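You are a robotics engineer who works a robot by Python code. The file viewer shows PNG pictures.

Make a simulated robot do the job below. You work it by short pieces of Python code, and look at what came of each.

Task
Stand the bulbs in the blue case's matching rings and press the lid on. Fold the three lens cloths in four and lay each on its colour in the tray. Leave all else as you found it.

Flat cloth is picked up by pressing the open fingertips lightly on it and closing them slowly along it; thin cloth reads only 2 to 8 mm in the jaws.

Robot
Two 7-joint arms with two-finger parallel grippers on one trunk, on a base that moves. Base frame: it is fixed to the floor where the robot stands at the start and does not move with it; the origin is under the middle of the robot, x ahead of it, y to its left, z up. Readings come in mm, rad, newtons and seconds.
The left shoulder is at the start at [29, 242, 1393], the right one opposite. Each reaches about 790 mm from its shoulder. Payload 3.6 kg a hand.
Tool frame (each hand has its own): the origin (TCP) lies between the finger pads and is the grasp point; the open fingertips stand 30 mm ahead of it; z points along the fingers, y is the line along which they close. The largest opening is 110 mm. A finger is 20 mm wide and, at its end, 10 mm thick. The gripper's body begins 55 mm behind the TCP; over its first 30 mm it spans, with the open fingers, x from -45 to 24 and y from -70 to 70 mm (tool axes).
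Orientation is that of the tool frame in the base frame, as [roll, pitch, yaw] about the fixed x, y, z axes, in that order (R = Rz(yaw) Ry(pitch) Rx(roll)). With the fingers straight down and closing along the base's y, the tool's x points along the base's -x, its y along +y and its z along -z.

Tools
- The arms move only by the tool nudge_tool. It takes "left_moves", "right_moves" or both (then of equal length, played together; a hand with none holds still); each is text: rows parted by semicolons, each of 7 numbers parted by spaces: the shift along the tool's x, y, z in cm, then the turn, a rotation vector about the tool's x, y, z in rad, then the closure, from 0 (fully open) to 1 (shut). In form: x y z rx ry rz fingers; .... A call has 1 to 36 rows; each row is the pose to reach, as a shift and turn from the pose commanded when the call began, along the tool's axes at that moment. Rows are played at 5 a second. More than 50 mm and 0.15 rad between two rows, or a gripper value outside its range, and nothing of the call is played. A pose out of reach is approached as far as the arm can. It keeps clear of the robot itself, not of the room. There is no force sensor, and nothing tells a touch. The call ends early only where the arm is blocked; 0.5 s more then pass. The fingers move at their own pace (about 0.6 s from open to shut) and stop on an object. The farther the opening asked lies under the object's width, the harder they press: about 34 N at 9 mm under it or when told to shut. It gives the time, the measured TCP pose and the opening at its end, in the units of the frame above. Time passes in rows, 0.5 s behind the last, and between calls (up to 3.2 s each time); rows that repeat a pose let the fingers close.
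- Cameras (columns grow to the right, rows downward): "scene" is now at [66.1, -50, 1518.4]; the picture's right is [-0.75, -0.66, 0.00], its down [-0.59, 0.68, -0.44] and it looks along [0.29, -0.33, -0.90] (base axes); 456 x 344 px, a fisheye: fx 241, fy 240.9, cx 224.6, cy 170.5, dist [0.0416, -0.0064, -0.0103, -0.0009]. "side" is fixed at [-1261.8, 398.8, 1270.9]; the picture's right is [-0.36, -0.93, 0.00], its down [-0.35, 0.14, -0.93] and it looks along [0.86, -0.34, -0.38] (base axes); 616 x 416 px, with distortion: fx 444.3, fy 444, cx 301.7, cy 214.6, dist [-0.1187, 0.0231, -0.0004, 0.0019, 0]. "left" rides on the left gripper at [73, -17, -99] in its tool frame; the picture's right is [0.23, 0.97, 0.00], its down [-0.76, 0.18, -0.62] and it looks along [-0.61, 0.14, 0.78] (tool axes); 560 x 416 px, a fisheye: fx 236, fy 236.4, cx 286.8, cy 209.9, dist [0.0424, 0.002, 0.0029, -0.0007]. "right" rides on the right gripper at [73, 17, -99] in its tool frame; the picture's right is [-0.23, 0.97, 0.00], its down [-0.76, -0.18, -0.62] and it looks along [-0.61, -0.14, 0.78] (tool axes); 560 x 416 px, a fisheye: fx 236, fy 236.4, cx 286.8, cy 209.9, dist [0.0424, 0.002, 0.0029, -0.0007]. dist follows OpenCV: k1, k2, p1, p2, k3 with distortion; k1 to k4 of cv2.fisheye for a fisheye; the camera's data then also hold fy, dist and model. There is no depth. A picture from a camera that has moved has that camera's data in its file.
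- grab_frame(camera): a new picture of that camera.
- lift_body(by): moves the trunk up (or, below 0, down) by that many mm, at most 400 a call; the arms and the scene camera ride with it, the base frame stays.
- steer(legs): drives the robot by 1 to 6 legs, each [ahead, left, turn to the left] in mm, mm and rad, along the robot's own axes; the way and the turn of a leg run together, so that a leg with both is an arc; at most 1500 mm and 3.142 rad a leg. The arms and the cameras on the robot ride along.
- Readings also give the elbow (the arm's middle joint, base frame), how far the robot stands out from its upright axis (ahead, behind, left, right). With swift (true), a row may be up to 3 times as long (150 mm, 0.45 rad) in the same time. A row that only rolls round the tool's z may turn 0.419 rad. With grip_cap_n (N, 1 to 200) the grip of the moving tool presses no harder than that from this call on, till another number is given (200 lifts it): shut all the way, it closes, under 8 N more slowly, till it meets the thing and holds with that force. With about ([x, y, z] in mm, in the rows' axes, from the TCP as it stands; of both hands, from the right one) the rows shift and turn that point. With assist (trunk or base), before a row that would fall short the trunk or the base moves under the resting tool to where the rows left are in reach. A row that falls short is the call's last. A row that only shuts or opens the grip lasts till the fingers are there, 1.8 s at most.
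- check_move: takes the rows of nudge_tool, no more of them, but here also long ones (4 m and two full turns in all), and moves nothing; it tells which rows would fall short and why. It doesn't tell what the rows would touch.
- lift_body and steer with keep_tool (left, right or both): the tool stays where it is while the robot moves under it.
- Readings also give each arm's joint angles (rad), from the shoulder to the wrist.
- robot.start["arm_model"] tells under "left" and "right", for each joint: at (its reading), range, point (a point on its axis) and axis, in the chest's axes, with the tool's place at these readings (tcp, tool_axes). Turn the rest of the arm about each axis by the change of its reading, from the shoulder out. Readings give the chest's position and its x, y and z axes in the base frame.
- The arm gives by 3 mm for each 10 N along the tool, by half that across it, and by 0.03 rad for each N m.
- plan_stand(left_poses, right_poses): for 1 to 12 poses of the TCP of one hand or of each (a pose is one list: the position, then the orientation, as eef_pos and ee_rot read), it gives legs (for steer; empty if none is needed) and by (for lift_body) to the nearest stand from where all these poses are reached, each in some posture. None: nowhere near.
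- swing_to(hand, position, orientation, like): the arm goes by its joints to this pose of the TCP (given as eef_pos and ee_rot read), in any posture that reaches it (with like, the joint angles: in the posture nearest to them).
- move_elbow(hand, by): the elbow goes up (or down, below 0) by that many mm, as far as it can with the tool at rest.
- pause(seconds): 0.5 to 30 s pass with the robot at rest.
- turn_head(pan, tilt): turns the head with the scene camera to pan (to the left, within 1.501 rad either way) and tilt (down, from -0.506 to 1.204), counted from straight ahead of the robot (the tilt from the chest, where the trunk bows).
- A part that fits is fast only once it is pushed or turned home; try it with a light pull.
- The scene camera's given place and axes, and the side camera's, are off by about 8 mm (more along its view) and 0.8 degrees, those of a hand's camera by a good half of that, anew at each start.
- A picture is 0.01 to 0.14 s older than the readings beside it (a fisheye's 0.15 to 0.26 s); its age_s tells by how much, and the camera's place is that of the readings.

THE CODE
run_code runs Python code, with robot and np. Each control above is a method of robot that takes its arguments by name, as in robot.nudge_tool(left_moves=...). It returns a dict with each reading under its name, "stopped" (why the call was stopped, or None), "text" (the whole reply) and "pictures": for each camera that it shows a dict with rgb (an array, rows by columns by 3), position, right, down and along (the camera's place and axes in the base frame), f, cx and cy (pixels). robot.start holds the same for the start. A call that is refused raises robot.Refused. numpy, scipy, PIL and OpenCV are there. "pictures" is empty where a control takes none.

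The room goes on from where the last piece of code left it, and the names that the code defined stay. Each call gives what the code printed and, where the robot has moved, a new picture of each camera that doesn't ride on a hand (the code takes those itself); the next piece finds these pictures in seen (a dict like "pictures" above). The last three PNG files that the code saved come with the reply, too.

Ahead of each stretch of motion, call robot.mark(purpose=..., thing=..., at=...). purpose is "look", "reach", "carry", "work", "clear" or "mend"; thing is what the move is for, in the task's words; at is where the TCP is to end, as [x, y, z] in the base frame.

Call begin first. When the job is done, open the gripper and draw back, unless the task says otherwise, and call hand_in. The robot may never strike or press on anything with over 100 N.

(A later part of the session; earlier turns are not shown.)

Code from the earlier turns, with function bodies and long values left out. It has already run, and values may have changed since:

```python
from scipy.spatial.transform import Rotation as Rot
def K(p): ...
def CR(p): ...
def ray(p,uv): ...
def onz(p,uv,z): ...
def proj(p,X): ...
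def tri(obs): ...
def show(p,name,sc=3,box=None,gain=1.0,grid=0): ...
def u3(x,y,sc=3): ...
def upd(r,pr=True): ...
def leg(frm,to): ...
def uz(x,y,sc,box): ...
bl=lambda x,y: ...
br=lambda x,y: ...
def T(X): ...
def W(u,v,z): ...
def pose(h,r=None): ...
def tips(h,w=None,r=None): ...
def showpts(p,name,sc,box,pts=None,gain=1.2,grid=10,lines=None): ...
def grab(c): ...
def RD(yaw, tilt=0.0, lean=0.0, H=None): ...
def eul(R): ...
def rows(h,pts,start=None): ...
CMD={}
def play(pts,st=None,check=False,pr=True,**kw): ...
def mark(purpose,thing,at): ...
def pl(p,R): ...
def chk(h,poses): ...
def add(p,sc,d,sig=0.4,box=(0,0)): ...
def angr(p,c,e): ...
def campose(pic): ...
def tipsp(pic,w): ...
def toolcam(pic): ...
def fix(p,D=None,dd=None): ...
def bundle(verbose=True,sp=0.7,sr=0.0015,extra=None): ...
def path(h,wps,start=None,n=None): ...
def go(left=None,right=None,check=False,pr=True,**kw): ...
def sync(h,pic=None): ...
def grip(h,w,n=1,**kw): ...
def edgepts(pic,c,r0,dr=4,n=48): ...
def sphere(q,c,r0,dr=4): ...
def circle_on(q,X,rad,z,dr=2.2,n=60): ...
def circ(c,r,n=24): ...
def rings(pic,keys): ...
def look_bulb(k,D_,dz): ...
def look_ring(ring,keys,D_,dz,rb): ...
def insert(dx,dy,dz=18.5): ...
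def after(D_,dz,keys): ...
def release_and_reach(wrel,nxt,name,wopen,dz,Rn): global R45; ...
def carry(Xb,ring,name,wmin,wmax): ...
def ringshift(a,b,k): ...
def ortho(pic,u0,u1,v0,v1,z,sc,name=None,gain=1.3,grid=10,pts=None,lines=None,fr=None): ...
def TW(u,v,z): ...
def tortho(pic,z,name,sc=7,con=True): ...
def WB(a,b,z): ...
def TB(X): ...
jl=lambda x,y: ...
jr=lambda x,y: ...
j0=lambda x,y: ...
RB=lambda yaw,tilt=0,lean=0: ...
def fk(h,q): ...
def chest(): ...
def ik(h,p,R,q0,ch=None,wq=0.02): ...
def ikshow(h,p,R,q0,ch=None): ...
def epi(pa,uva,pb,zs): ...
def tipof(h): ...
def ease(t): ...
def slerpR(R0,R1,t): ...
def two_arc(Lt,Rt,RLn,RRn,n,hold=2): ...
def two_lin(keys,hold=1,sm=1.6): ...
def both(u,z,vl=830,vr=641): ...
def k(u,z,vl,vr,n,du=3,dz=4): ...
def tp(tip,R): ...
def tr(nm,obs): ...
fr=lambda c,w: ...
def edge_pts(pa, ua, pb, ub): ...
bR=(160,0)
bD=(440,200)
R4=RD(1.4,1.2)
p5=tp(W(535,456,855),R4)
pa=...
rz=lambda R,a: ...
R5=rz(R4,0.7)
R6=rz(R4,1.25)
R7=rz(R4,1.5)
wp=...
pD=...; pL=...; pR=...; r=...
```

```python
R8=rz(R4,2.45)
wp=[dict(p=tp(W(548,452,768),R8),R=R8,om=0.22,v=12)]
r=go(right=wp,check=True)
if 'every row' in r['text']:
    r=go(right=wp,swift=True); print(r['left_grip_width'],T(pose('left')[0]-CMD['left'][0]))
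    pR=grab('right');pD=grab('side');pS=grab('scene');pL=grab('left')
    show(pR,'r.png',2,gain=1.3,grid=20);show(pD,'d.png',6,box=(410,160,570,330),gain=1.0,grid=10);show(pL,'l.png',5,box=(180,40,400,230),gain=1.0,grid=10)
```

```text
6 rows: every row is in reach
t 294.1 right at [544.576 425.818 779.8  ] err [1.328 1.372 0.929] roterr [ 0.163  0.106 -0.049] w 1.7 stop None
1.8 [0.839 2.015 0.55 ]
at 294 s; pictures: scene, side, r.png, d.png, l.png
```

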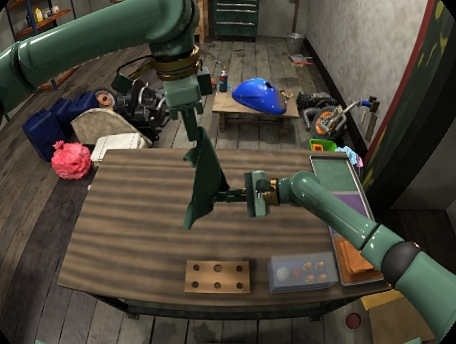

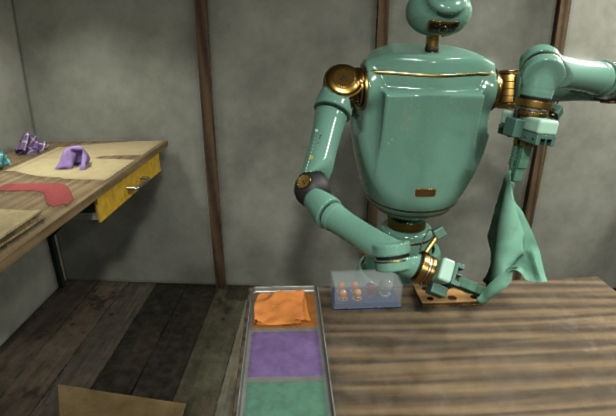

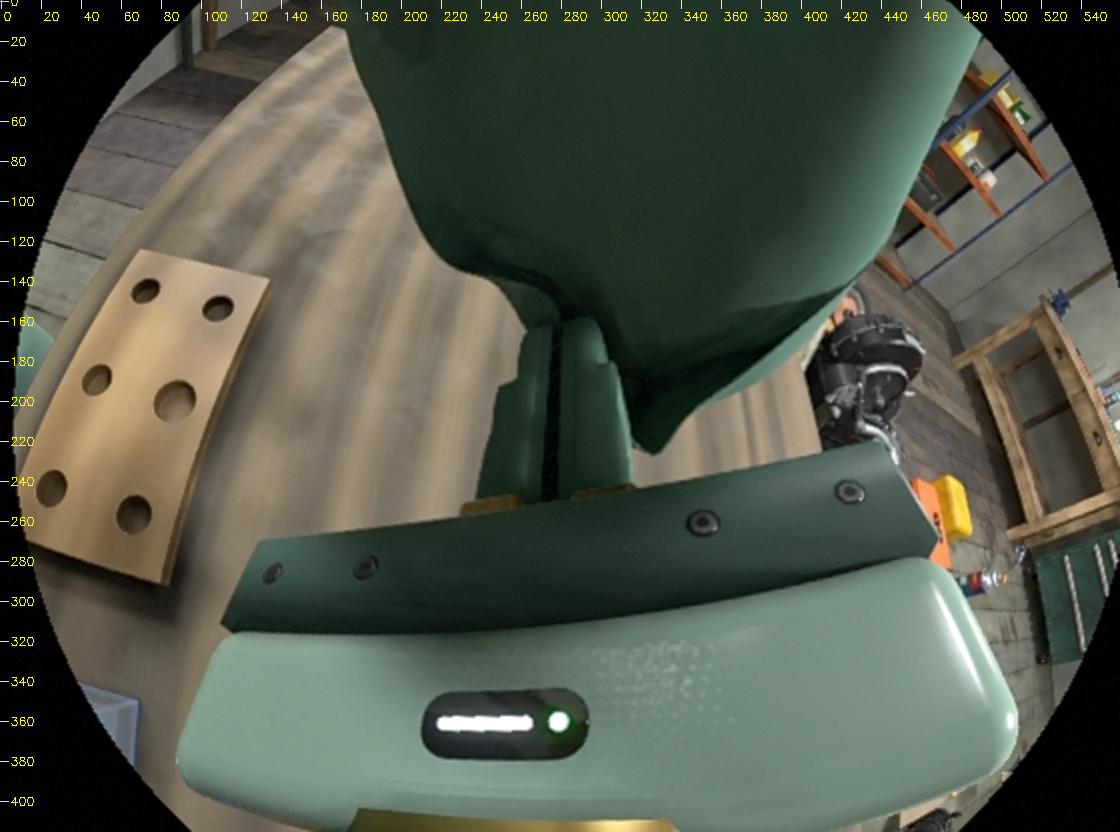

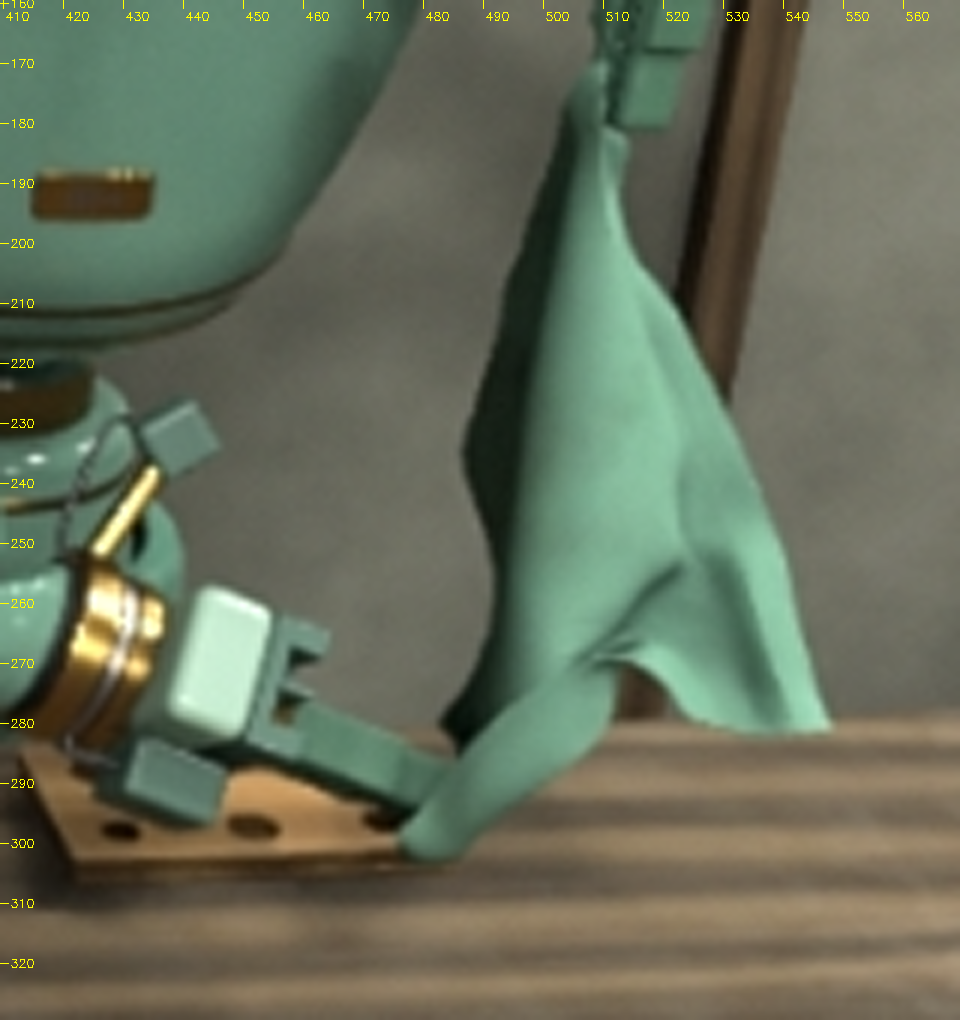

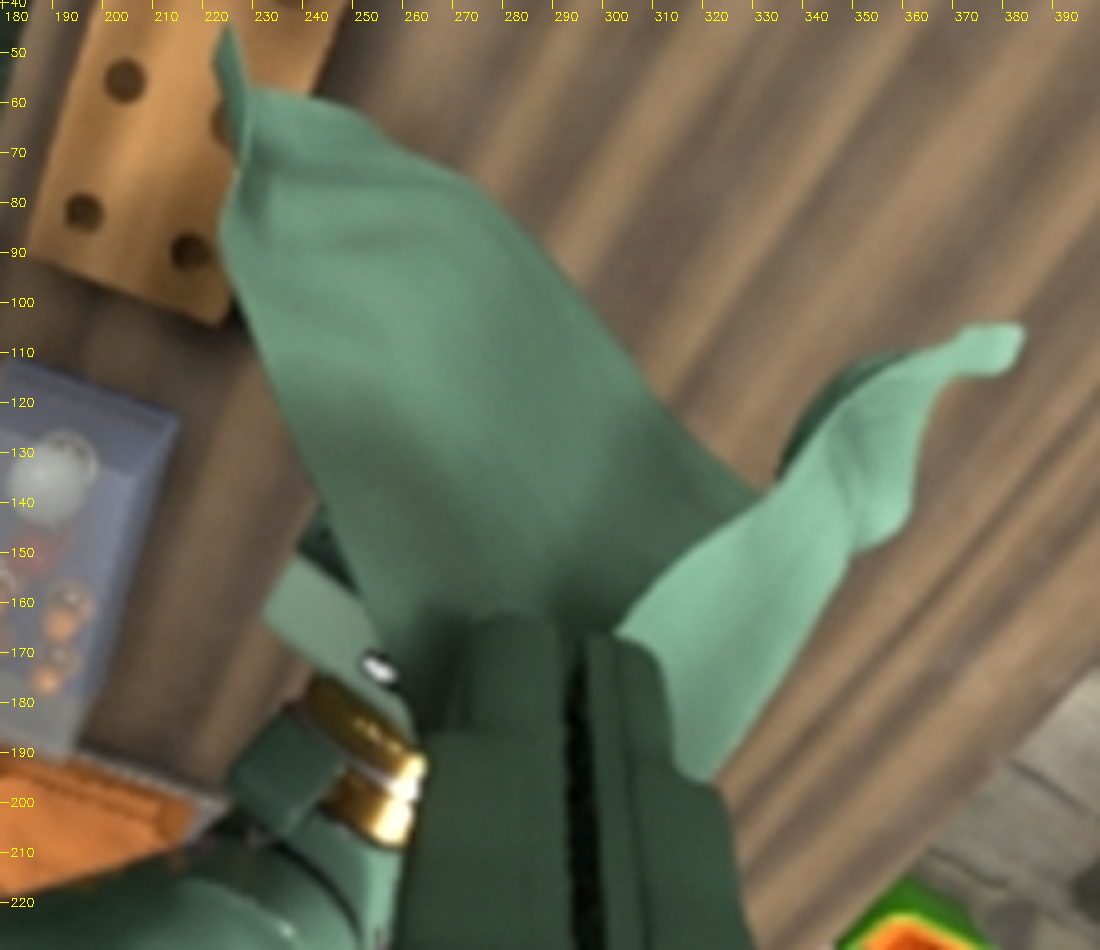

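```python
p0,R0=CMD['right']
R9=RD(1.57,1.2); p9=tp(W(475,350,835),R9)
mark('reach','green lens cloth, second corner',tp(W(455,440,825),R9))
wp=[dict(p=p0+W(0,-3,3)-W(0,0,0),w=32,t=1.6,sm=1.2),dict(p=tp(W(535,395,790),rz(R4,2.1)),R=rz(R4,2.1),om=0.2,v=30),dict(p=p9,R=R9,w=32,om=0.3)]
# the roll is over 2 rad: keep the interpolation on the short way round
r=go(right=wp,check=True)
if 'every row' in r['text']:
    r=go(right=wp,swift=True)
    pR=grab('right');pD=grab('side');pS=grab('scene');pL=grab('left')
    show(pR,'r.png',4,box=(160,40,420,260),gain=1.4,grid=20);show(pD,'d.png',6,box=(410,160,570,330),gain=1.0,grid=10);show(pL,'l.png',5,box=(180,20,400,230),gain=1.0,grid=10)
```

```text
12 rows: every row is in reach
t 297.1 right at [474.048 322.954 848.7  ] err [-0.929  0.915  2.829] roterr [-0.016  0.228 -0.222] w 31.6 stop None
at 297 s; pictures: scene, side, r.png, d.png, l.png
```

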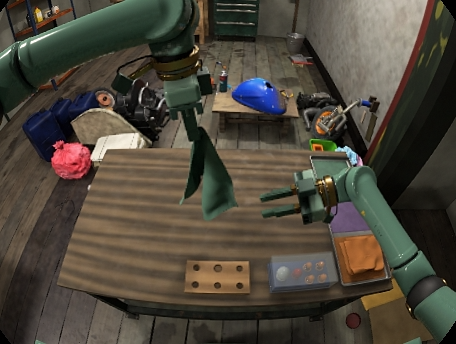

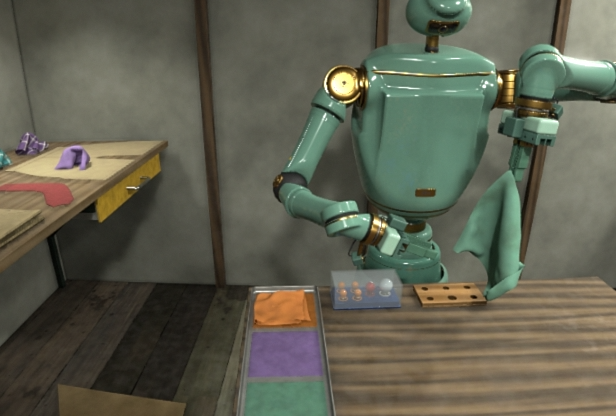

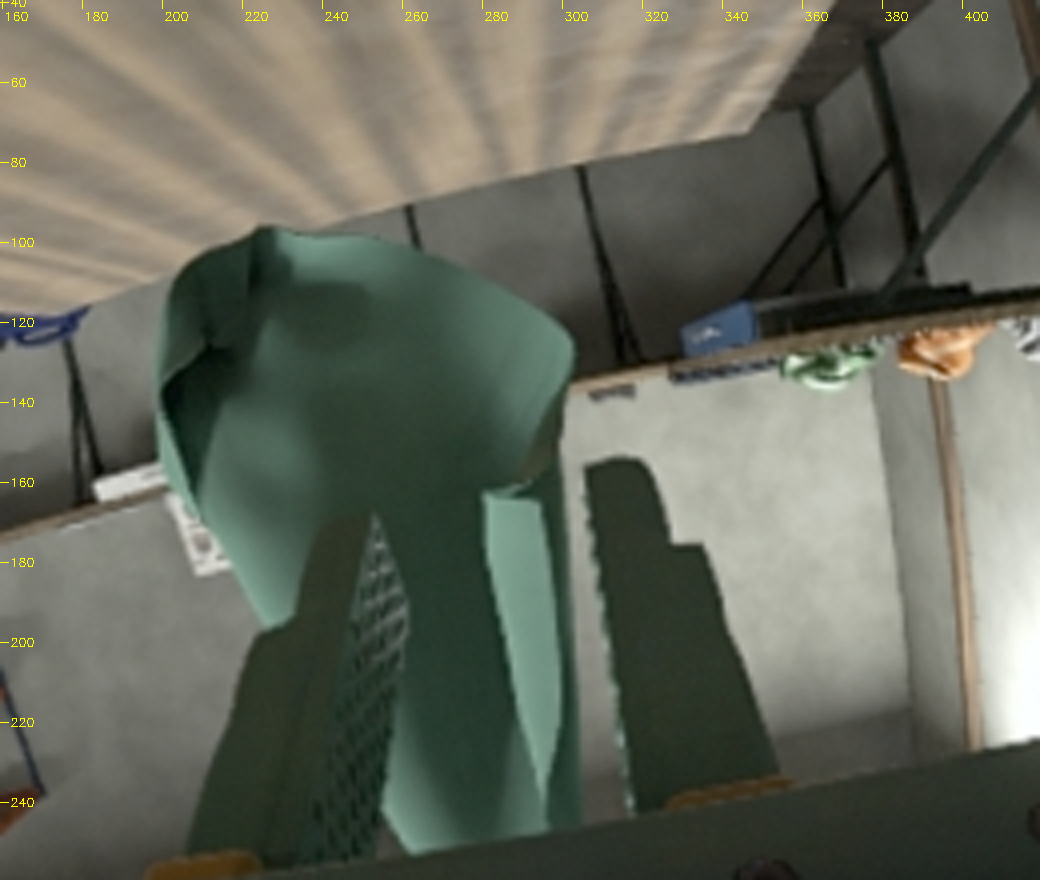

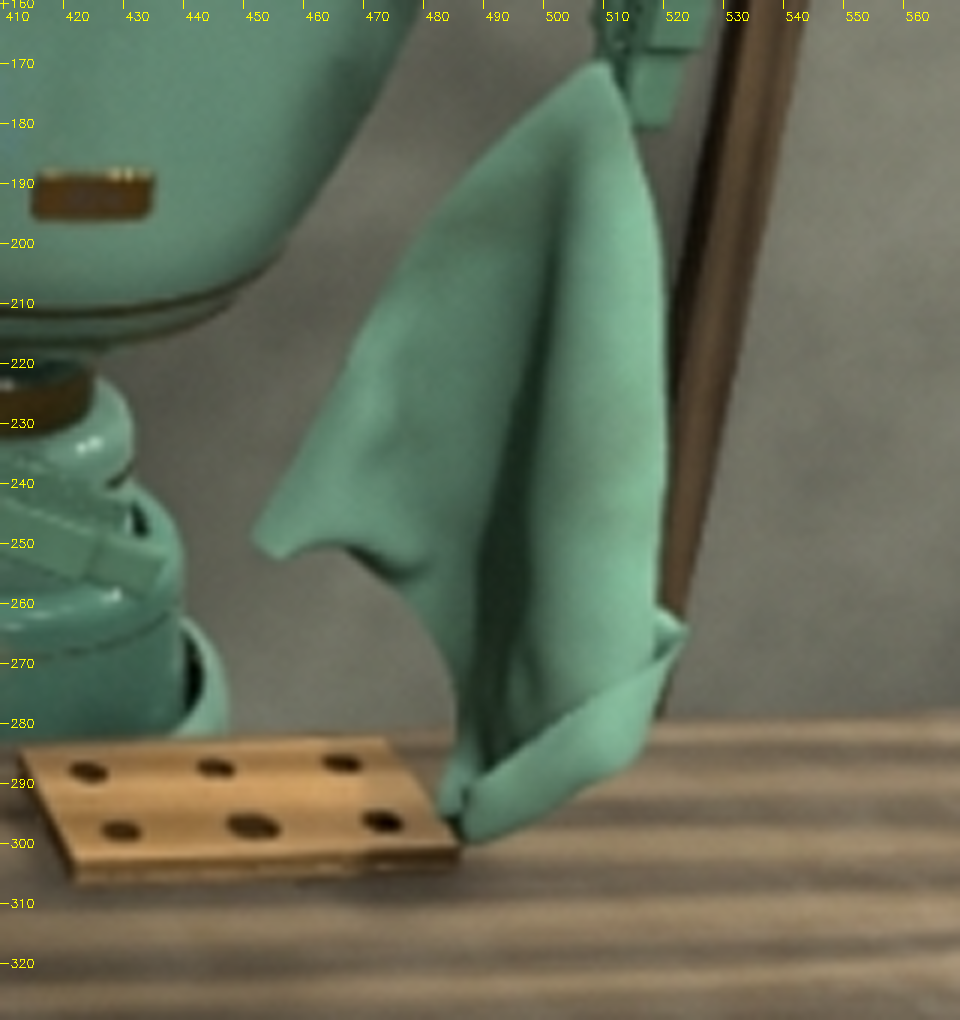

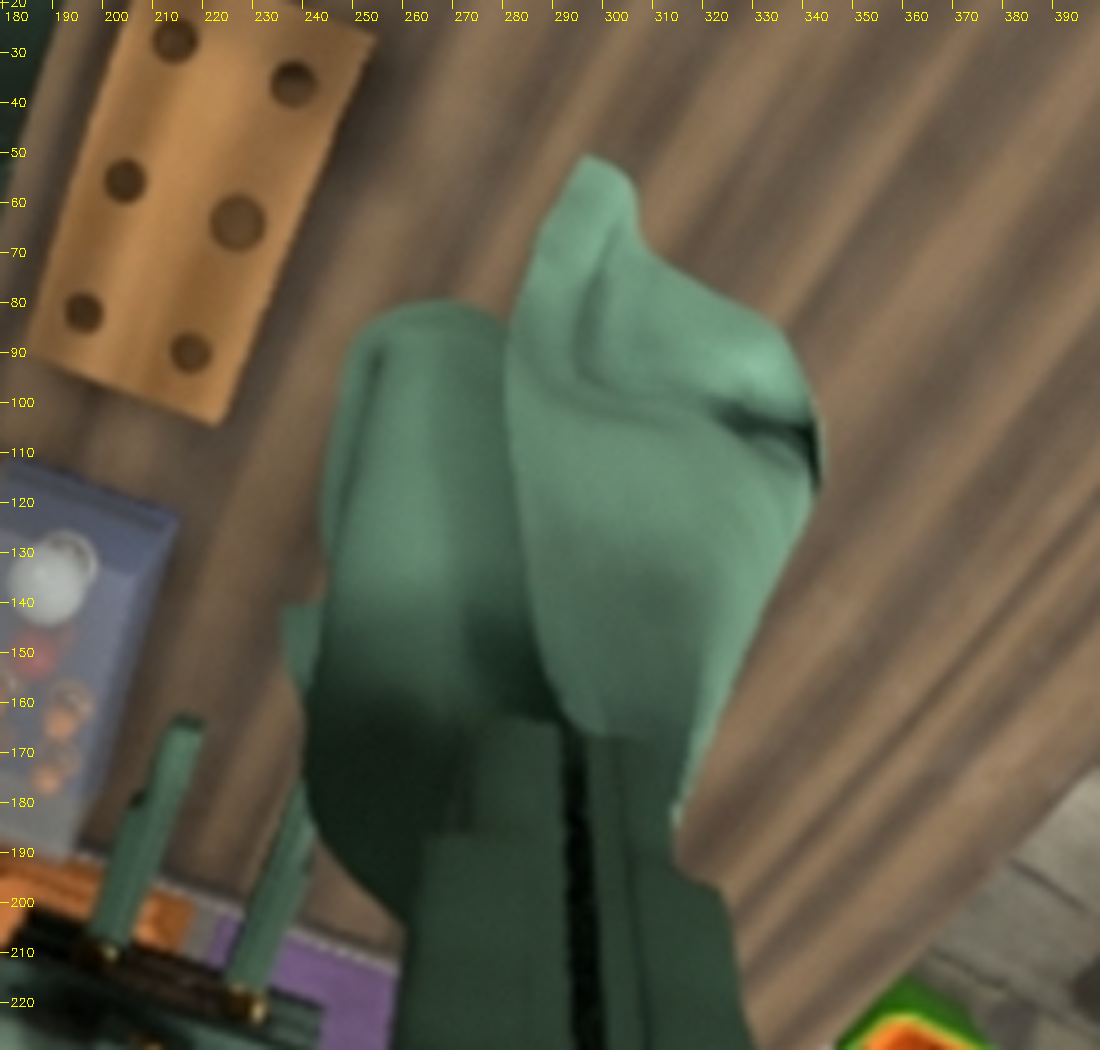

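```python
pR=grab('right');pD=grab('side');pS=grab('scene');pL=grab('left')
show(pR,'r.png',8,box=(240,110,340,230),gain=1.4,grid=10);show(pD,'d.png',14,box=(430,215,500,275),gain=1.0,grid=5);show(pL,'l.png',8,box=(200,70,300,210),gain=1.2,grid=10)
```

```text
at 300 s; pictures: r.png, d.png, l.png
```

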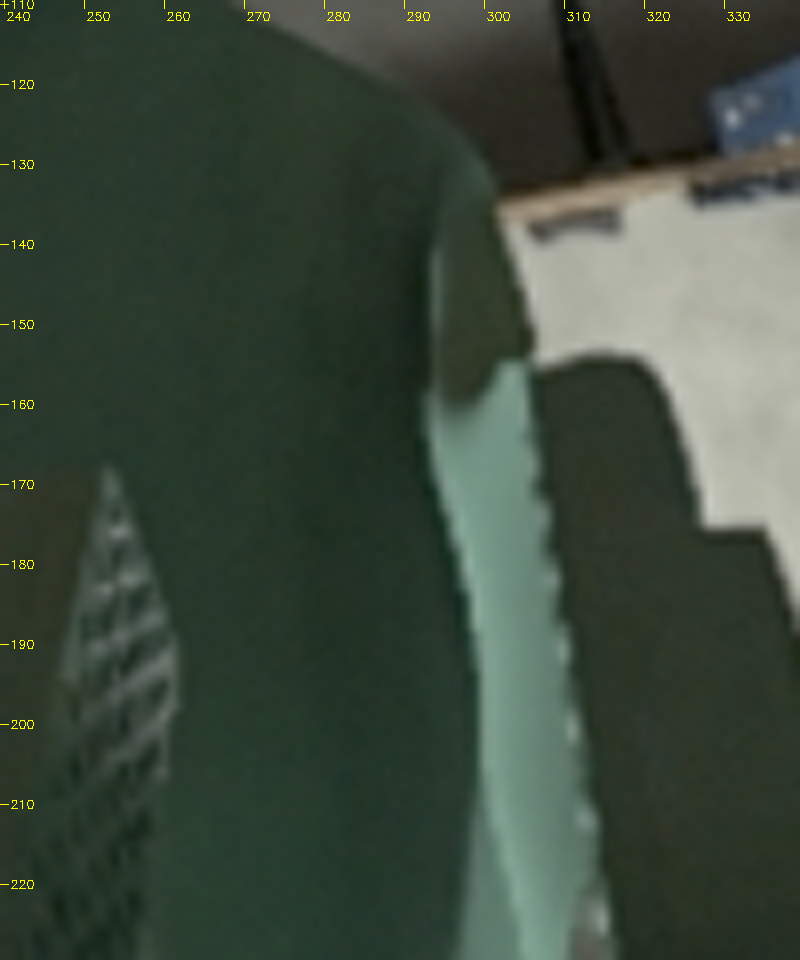

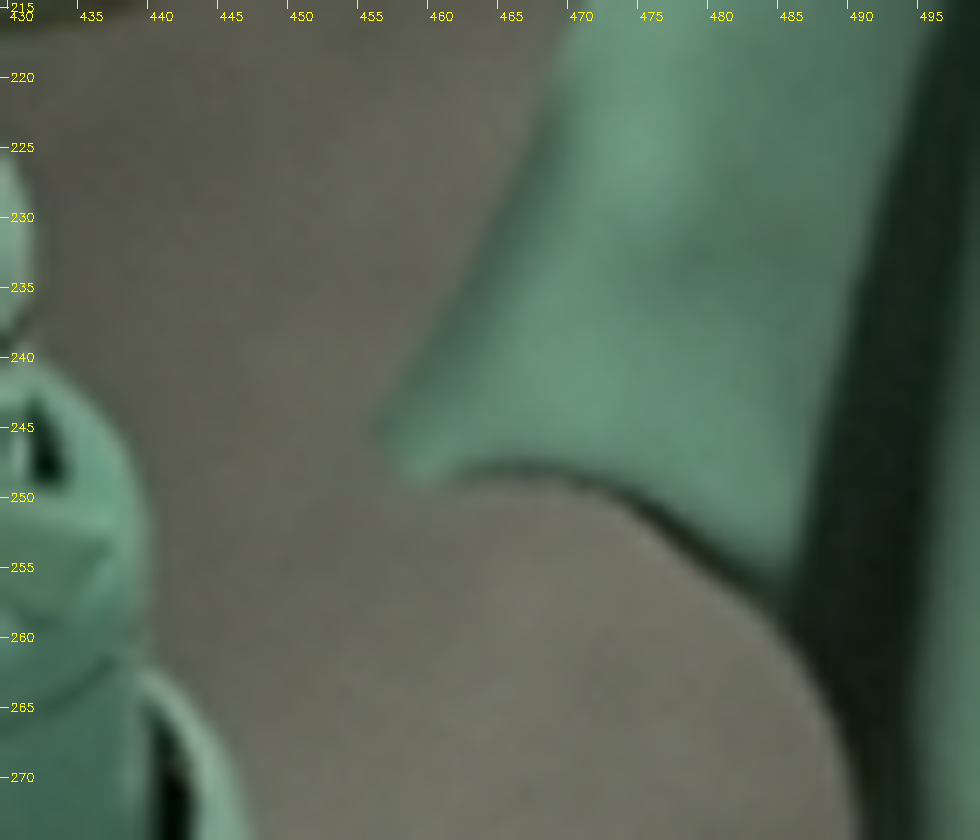

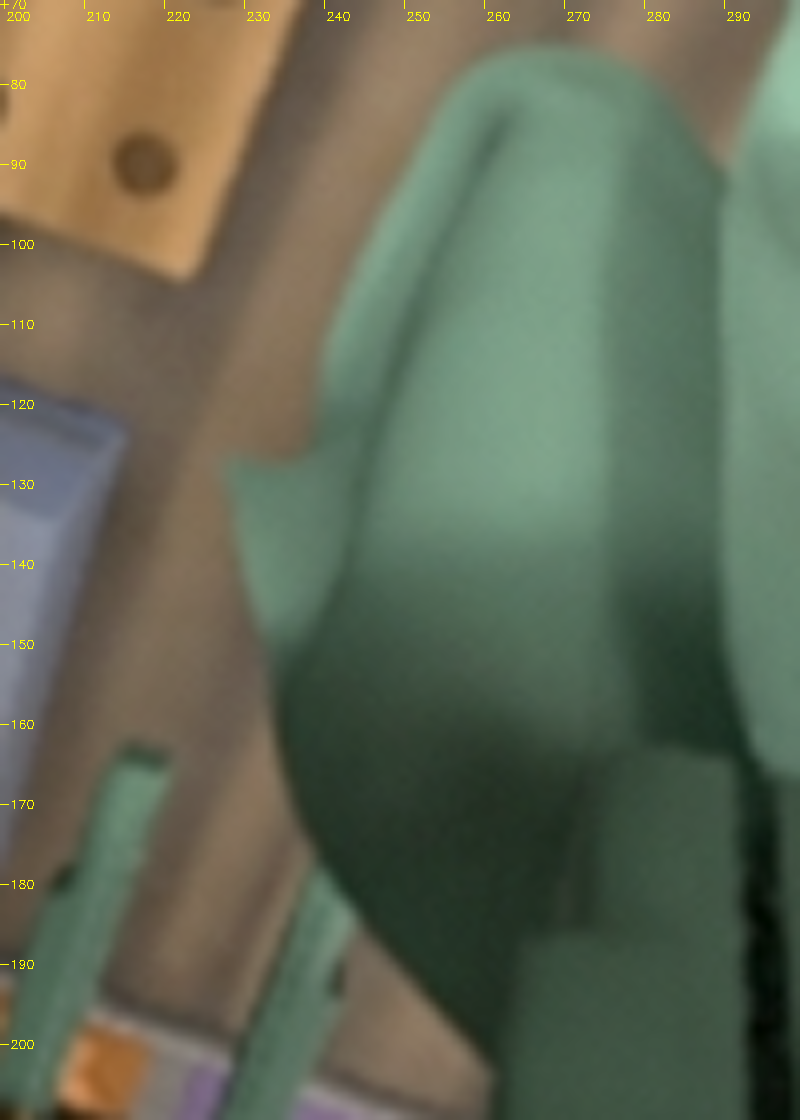

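```python
show(pS,'s.png',14,box=(195,165,265,230),gain=1.5,grid=5)
G2=tr('G2 LD',[(fix(pL),uz(223,460,8,(200,70))),(fix(pD),uz(372,440,14,(430,215)))])
print('in right cam',proj(fix(pR),G2),'scene',proj(fix(pS),G2))
K1=tr('knee',[(fix(pL),uz(308,457,8,(200,70))),(fix(pD),uz(425,490,14,(430,215)))]); print(proj(fix(pR),K1))
K1=tr('knee LR',[(fix(pL),uz(308,457,8,(200,70))),(fix(pR),uz(427,400,8,(240,110)))])
K2=tr('edge up LR',[(fix(pL),uz(272,680,8,(200,70))),(fix(pD),uz(450,330,14,(430,215)))]); print(proj(fix(pR),K2))
show(pR,'r.png',4,box=(200,80,400,260),gain=1.4,grid=20)
```

```text
G2 LD [448.962 414.667 832.159] [1.6 1.6]
in right cam [[317.75  152.958]] scene [[232.083 217.015]]
knee [462.167 419.352 829.207] [1.2 1.2]
[[302.586 152.309]]
knee LR [466.952 420.266 833.968] [5.3 5.3]
edge up LR [475.064 407.1   869.151] [8.2 8.2]
[[297.398 200.151]]
at 300 s; pictures: s.png, r.png
```

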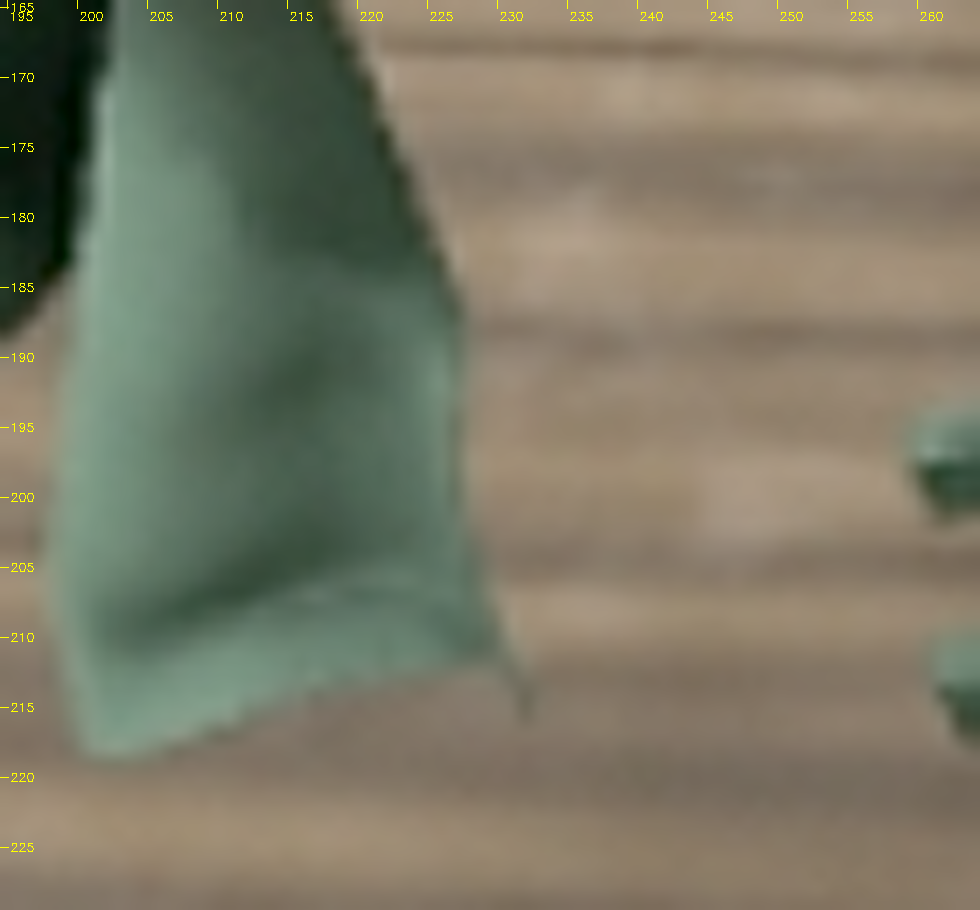

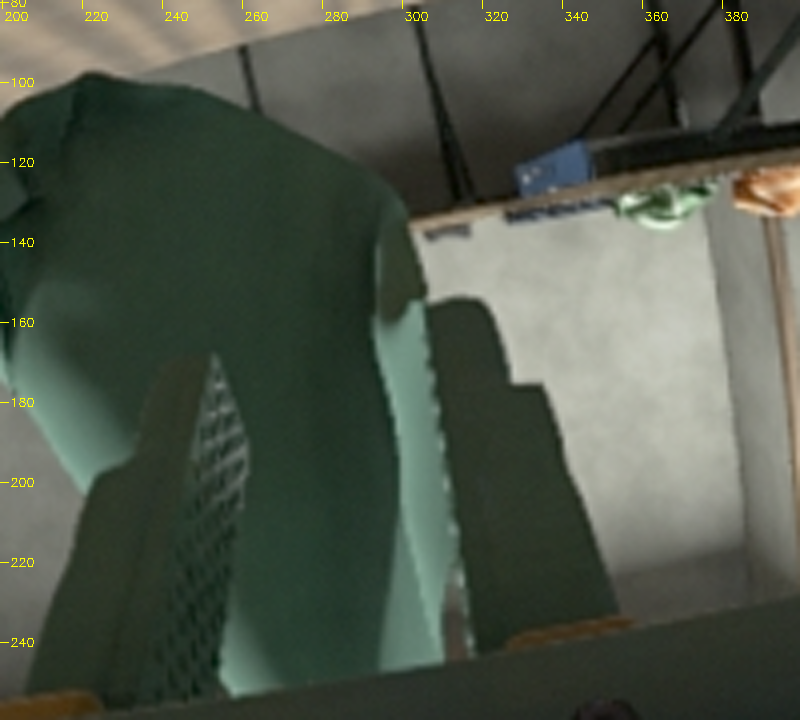

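```python
Rk=RD(1.1,1.2); tk=W(463.5,426,834)
pk=tp(tk,Rk)
r=go(right=[dict(p=pk-32*Rk[:,2],R=Rk,w=36,v=25,om=0.13)])
pR=grab('right');pL=grab('left');pD=grab('side')
show(pR,'r.png',6,box=(210,90,370,230),gain=1.5,grid=10);show(pL,'l.png',8,box=(200,70,300,210),gain=1.2,grid=10)
```

```text
t 303.5 right at [437.182 373.815 858.1  ] err [-0.106 -0.685  1.634] roterr [-0.07   0.229  0.009] w 35.9 stop None
at 304 s; pictures: scene, side, r.png, l.png
```

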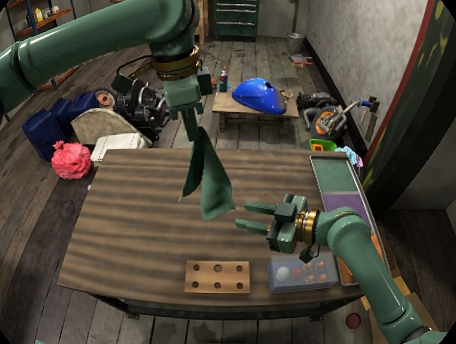

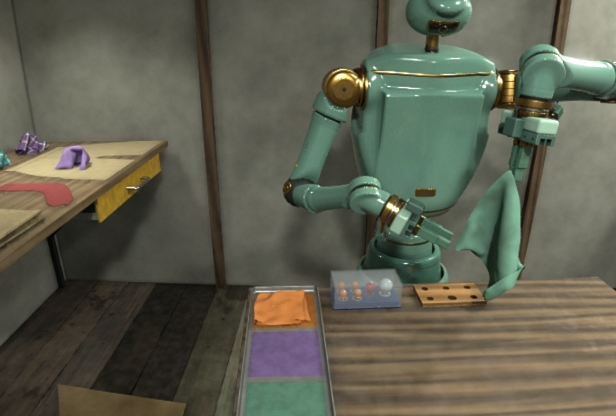

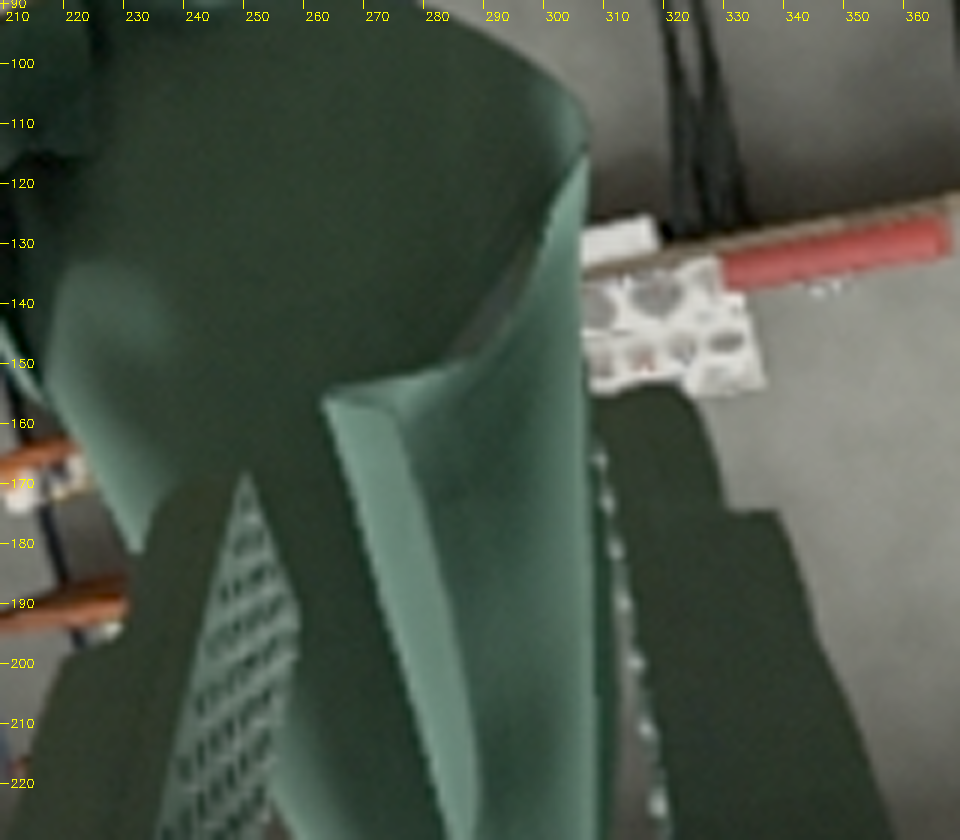

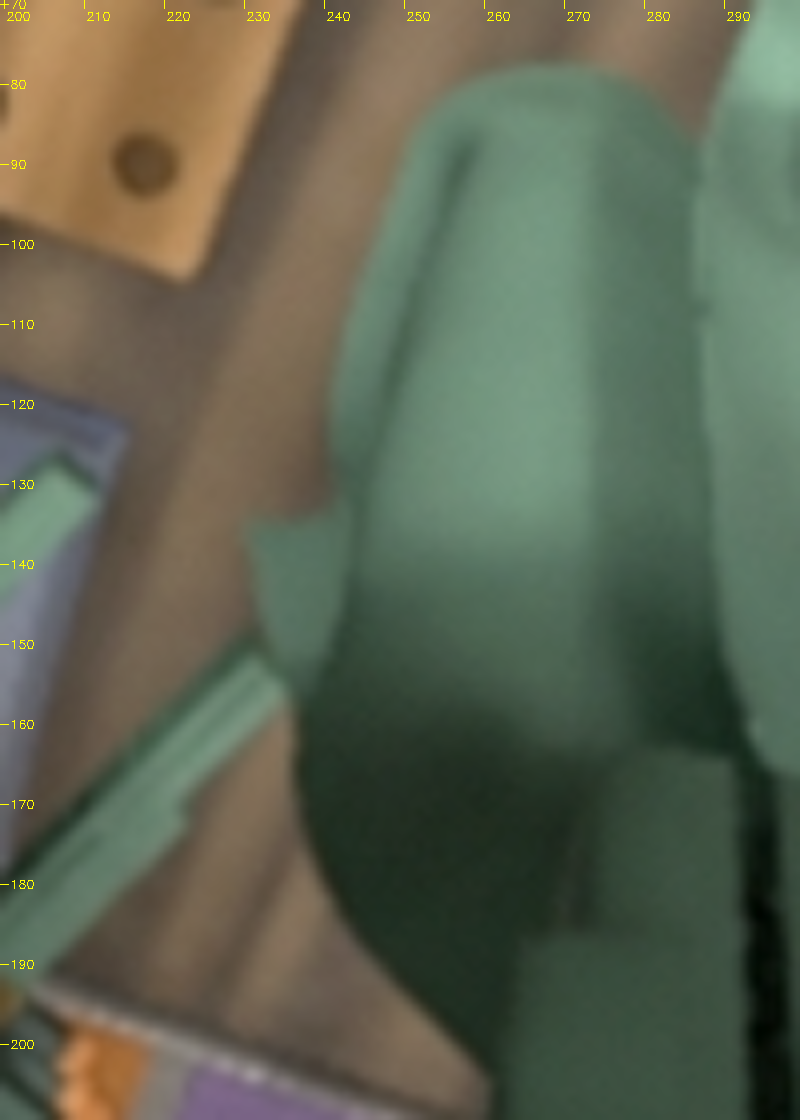

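```python
pR=grab('right');pL=grab('left');pD=grab('side')
show(pR,'r.png',10,box=(240,120,330,210),gain=1.5,grid=10);show(pL,'l.png',10,box=(200,100,270,180),gain=1.3,grid=10);show(pD,'d.png',14,box=(430,215,500,275),gain=1.0,grid=5)
```

```text
at 304 s; pictures: r.png, l.png, d.png
```

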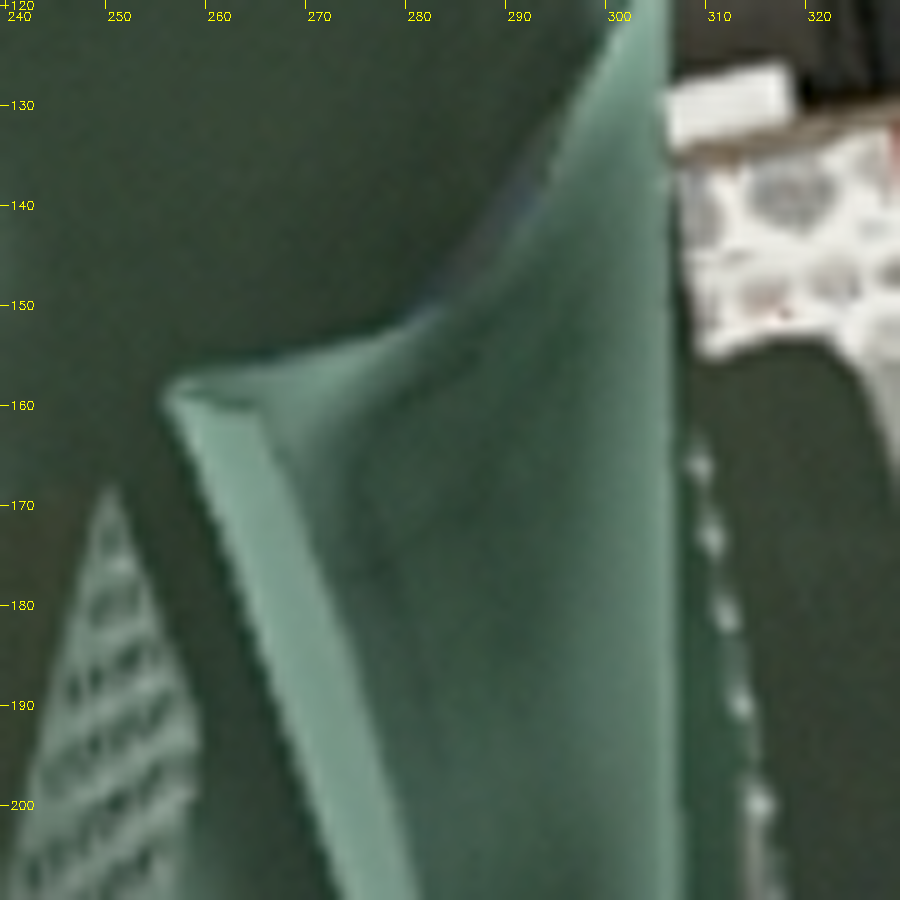

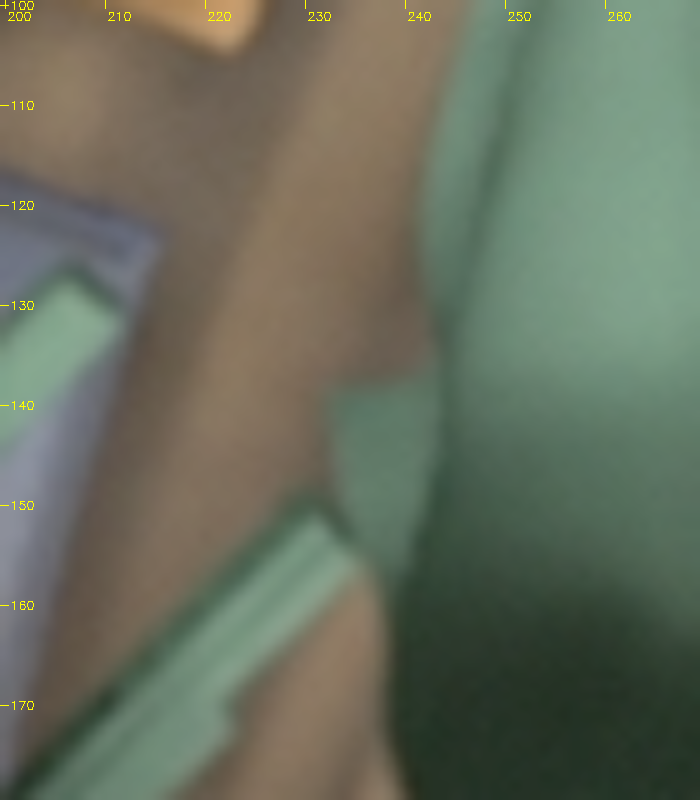

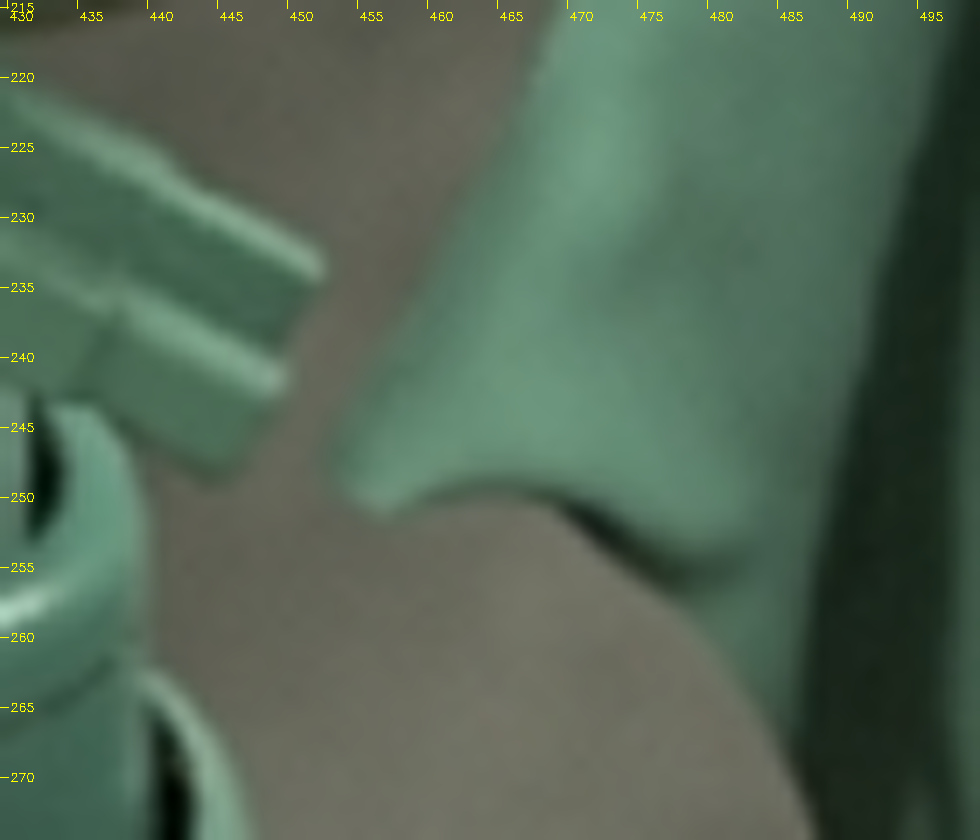

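```python
pp,RR=pose('right')
def tool(X,h='right'):
    pp,RR=CMD[h]; return np.round(RR.T@(X-pp),1)
Xt=tr('tip',[(fix(pR),uz(260,412,10,(240,120))),(fix(pL),uz(322,390,10,(200,100)))]);print(tool(Xt))
Xk=tr('knee',[(fix(pR),uz(167,392,10,(240,120))),(fix(pD),uz(385,518,14,(430,215)))]);print(tool(Xk))
Xe=tr('edge',[(fix(pR),uz(420,318,10,(240,120))),(fix(pD),uz(520,488,14,(430,215)))]);print(tool(Xe))
```

```text
tip [459.637 399.399 833.943] [0.3 0.3]
[ 9.3 -8.6 38.3]
knee [475.409 408.632 831.329] [0.8 0.8]
[  6.1 -18.5  53.6]
edge [468.613 433.549 831.566] [0. 0.]
[-1.  -1.1 71.3]
at 304 s; pictures: none, as the robot has not moved
```

```python
p0,R0=CMD['right']; p1=p0+R0@np.array([2.,-7,30])
pa=path('right',[dict(p=p0+R0@np.array([1.,-7,8]),w=46,t=1.2,sm=1.2),dict(p=p1,v=14)],CMD['right'])+[(p1,R0,0)]
r=play({'right':pa},{'right':CMD['right']},grip_cap_n=30)
pR=grab('right');pL=grab('left');pD=grab('side')
show(pR,'r.png',8,box=(220,100,340,220),gain=1.5,grid=10);show(pL,'l.png',10,box=(200,90,280,180),gain=1.3,grid=10);show(pD,'d.png',14,box=(430,215,500,275),gain=1.0,grid=5)
```

```text
t 306.6 right at [456.516 397.468 844.8  ] err [0.635 1.87  1.069] roterr [-0.318  0.115 -0.137] w 1.6 stop None
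at 307 s; pictures: scene, side, r.png, l.png, d.png
```

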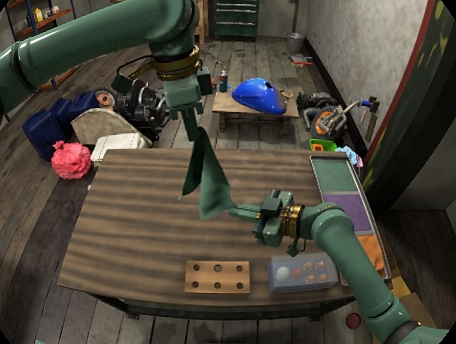

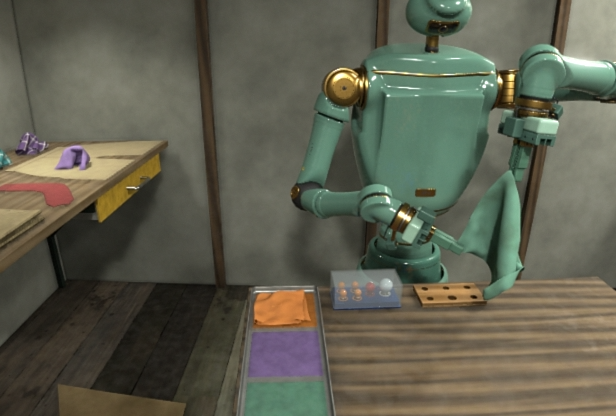

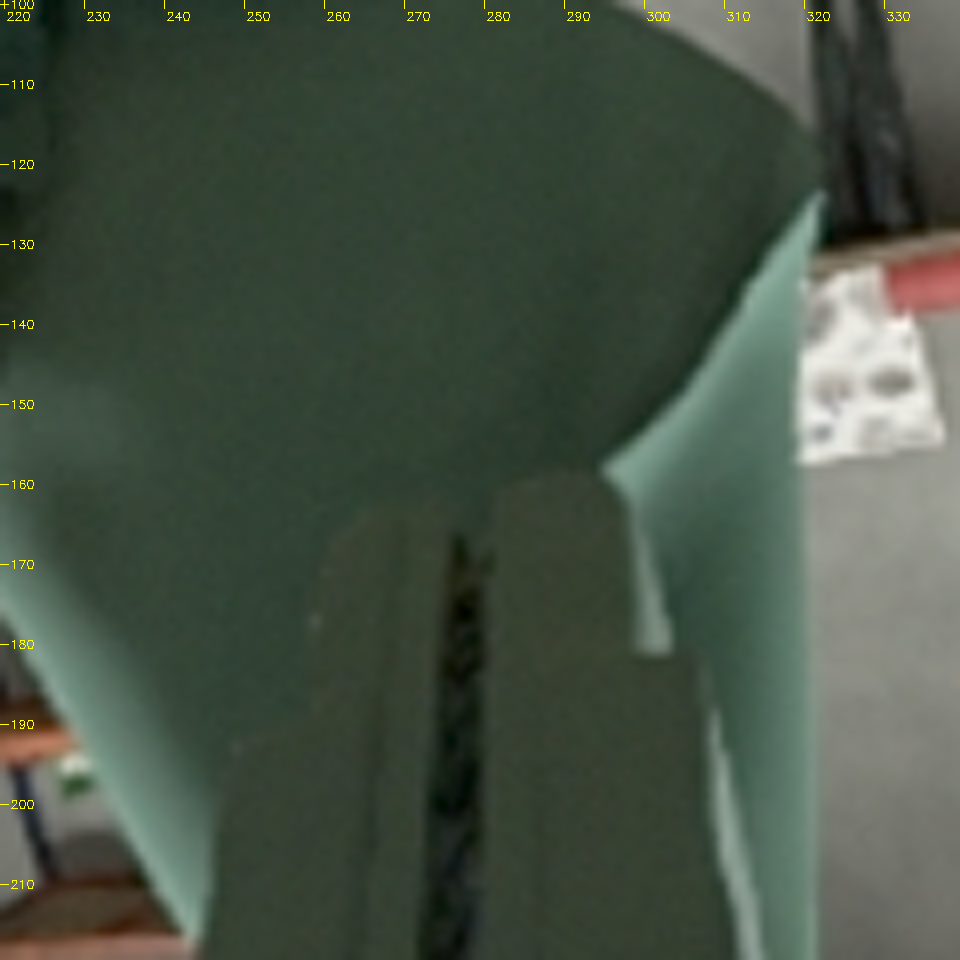

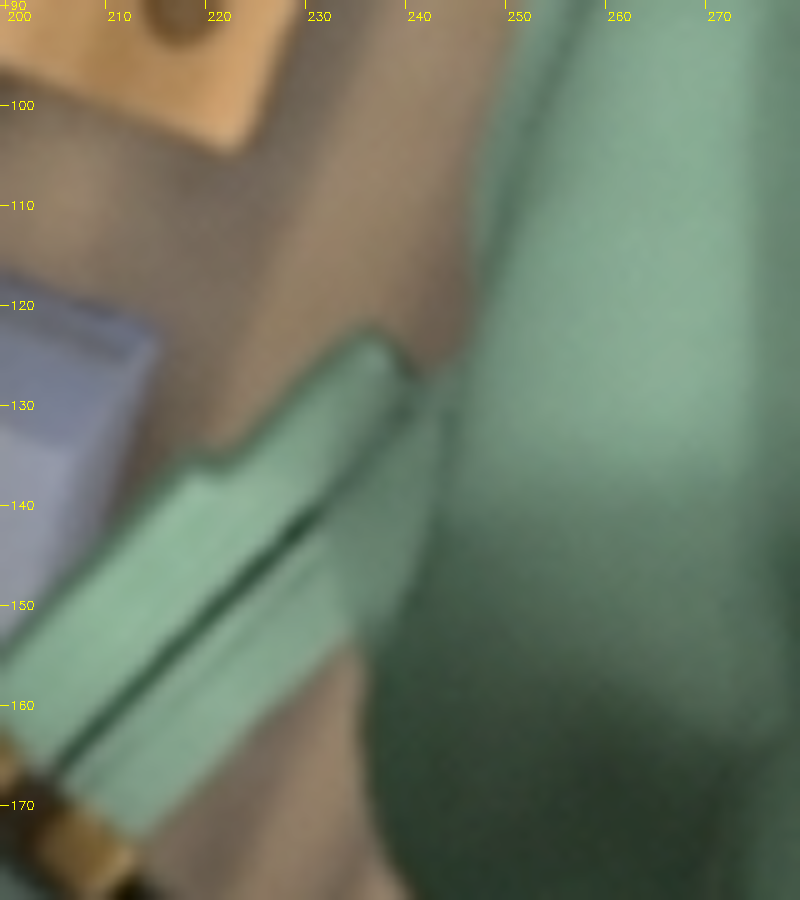

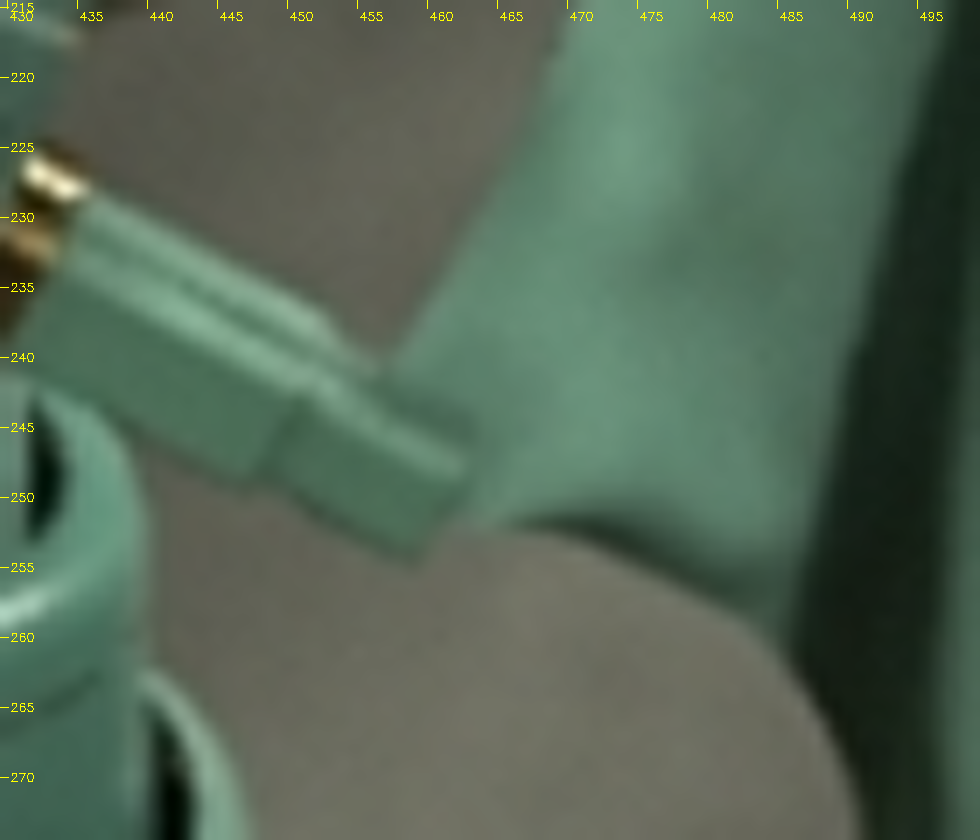

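```python
RLn=RD(-1.57,0.15);RRn=RD(1.57,0.3)
pts=two_arc(W(570,612,925),W(570,396,925),RLn,RRn,11,hold=1)
mark('work','green lens cloth, spread it between the hands',pts['right'][-1][0])
r=play(pts,dict(CMD),check=True)
if 'every row' in r['text']:
    r=play(pts,dict(CMD),swift=True)
    pR=grab('right');pD=grab('side');pS=grab('scene');pL=grab('left')
    show(pD,'d.png',5,box=(430,150,616,360),gain=1.0,grid=10);show(pS,'s.png',6,box=(110,100,290,250),gain=1.5,grid=10);show(pR,'r.png',2,gain=1.3,grid=20)
```

```text
12 rows: every row is in reach
t 309.3 left at [571.479 616.952 954.7  ] err [1.482 0.469 0.037] roterr [-0.228  0.287 -0.146] w 1.8 stop None
t 309.3 right at [572.65  388.133 956.   ] err [2.657 0.998 2.34 ] roterr [ 0.064  0.229 -0.087] w 1.6 stop None
at 309 s; pictures: scene, side, d.png, s.png, r.png
```

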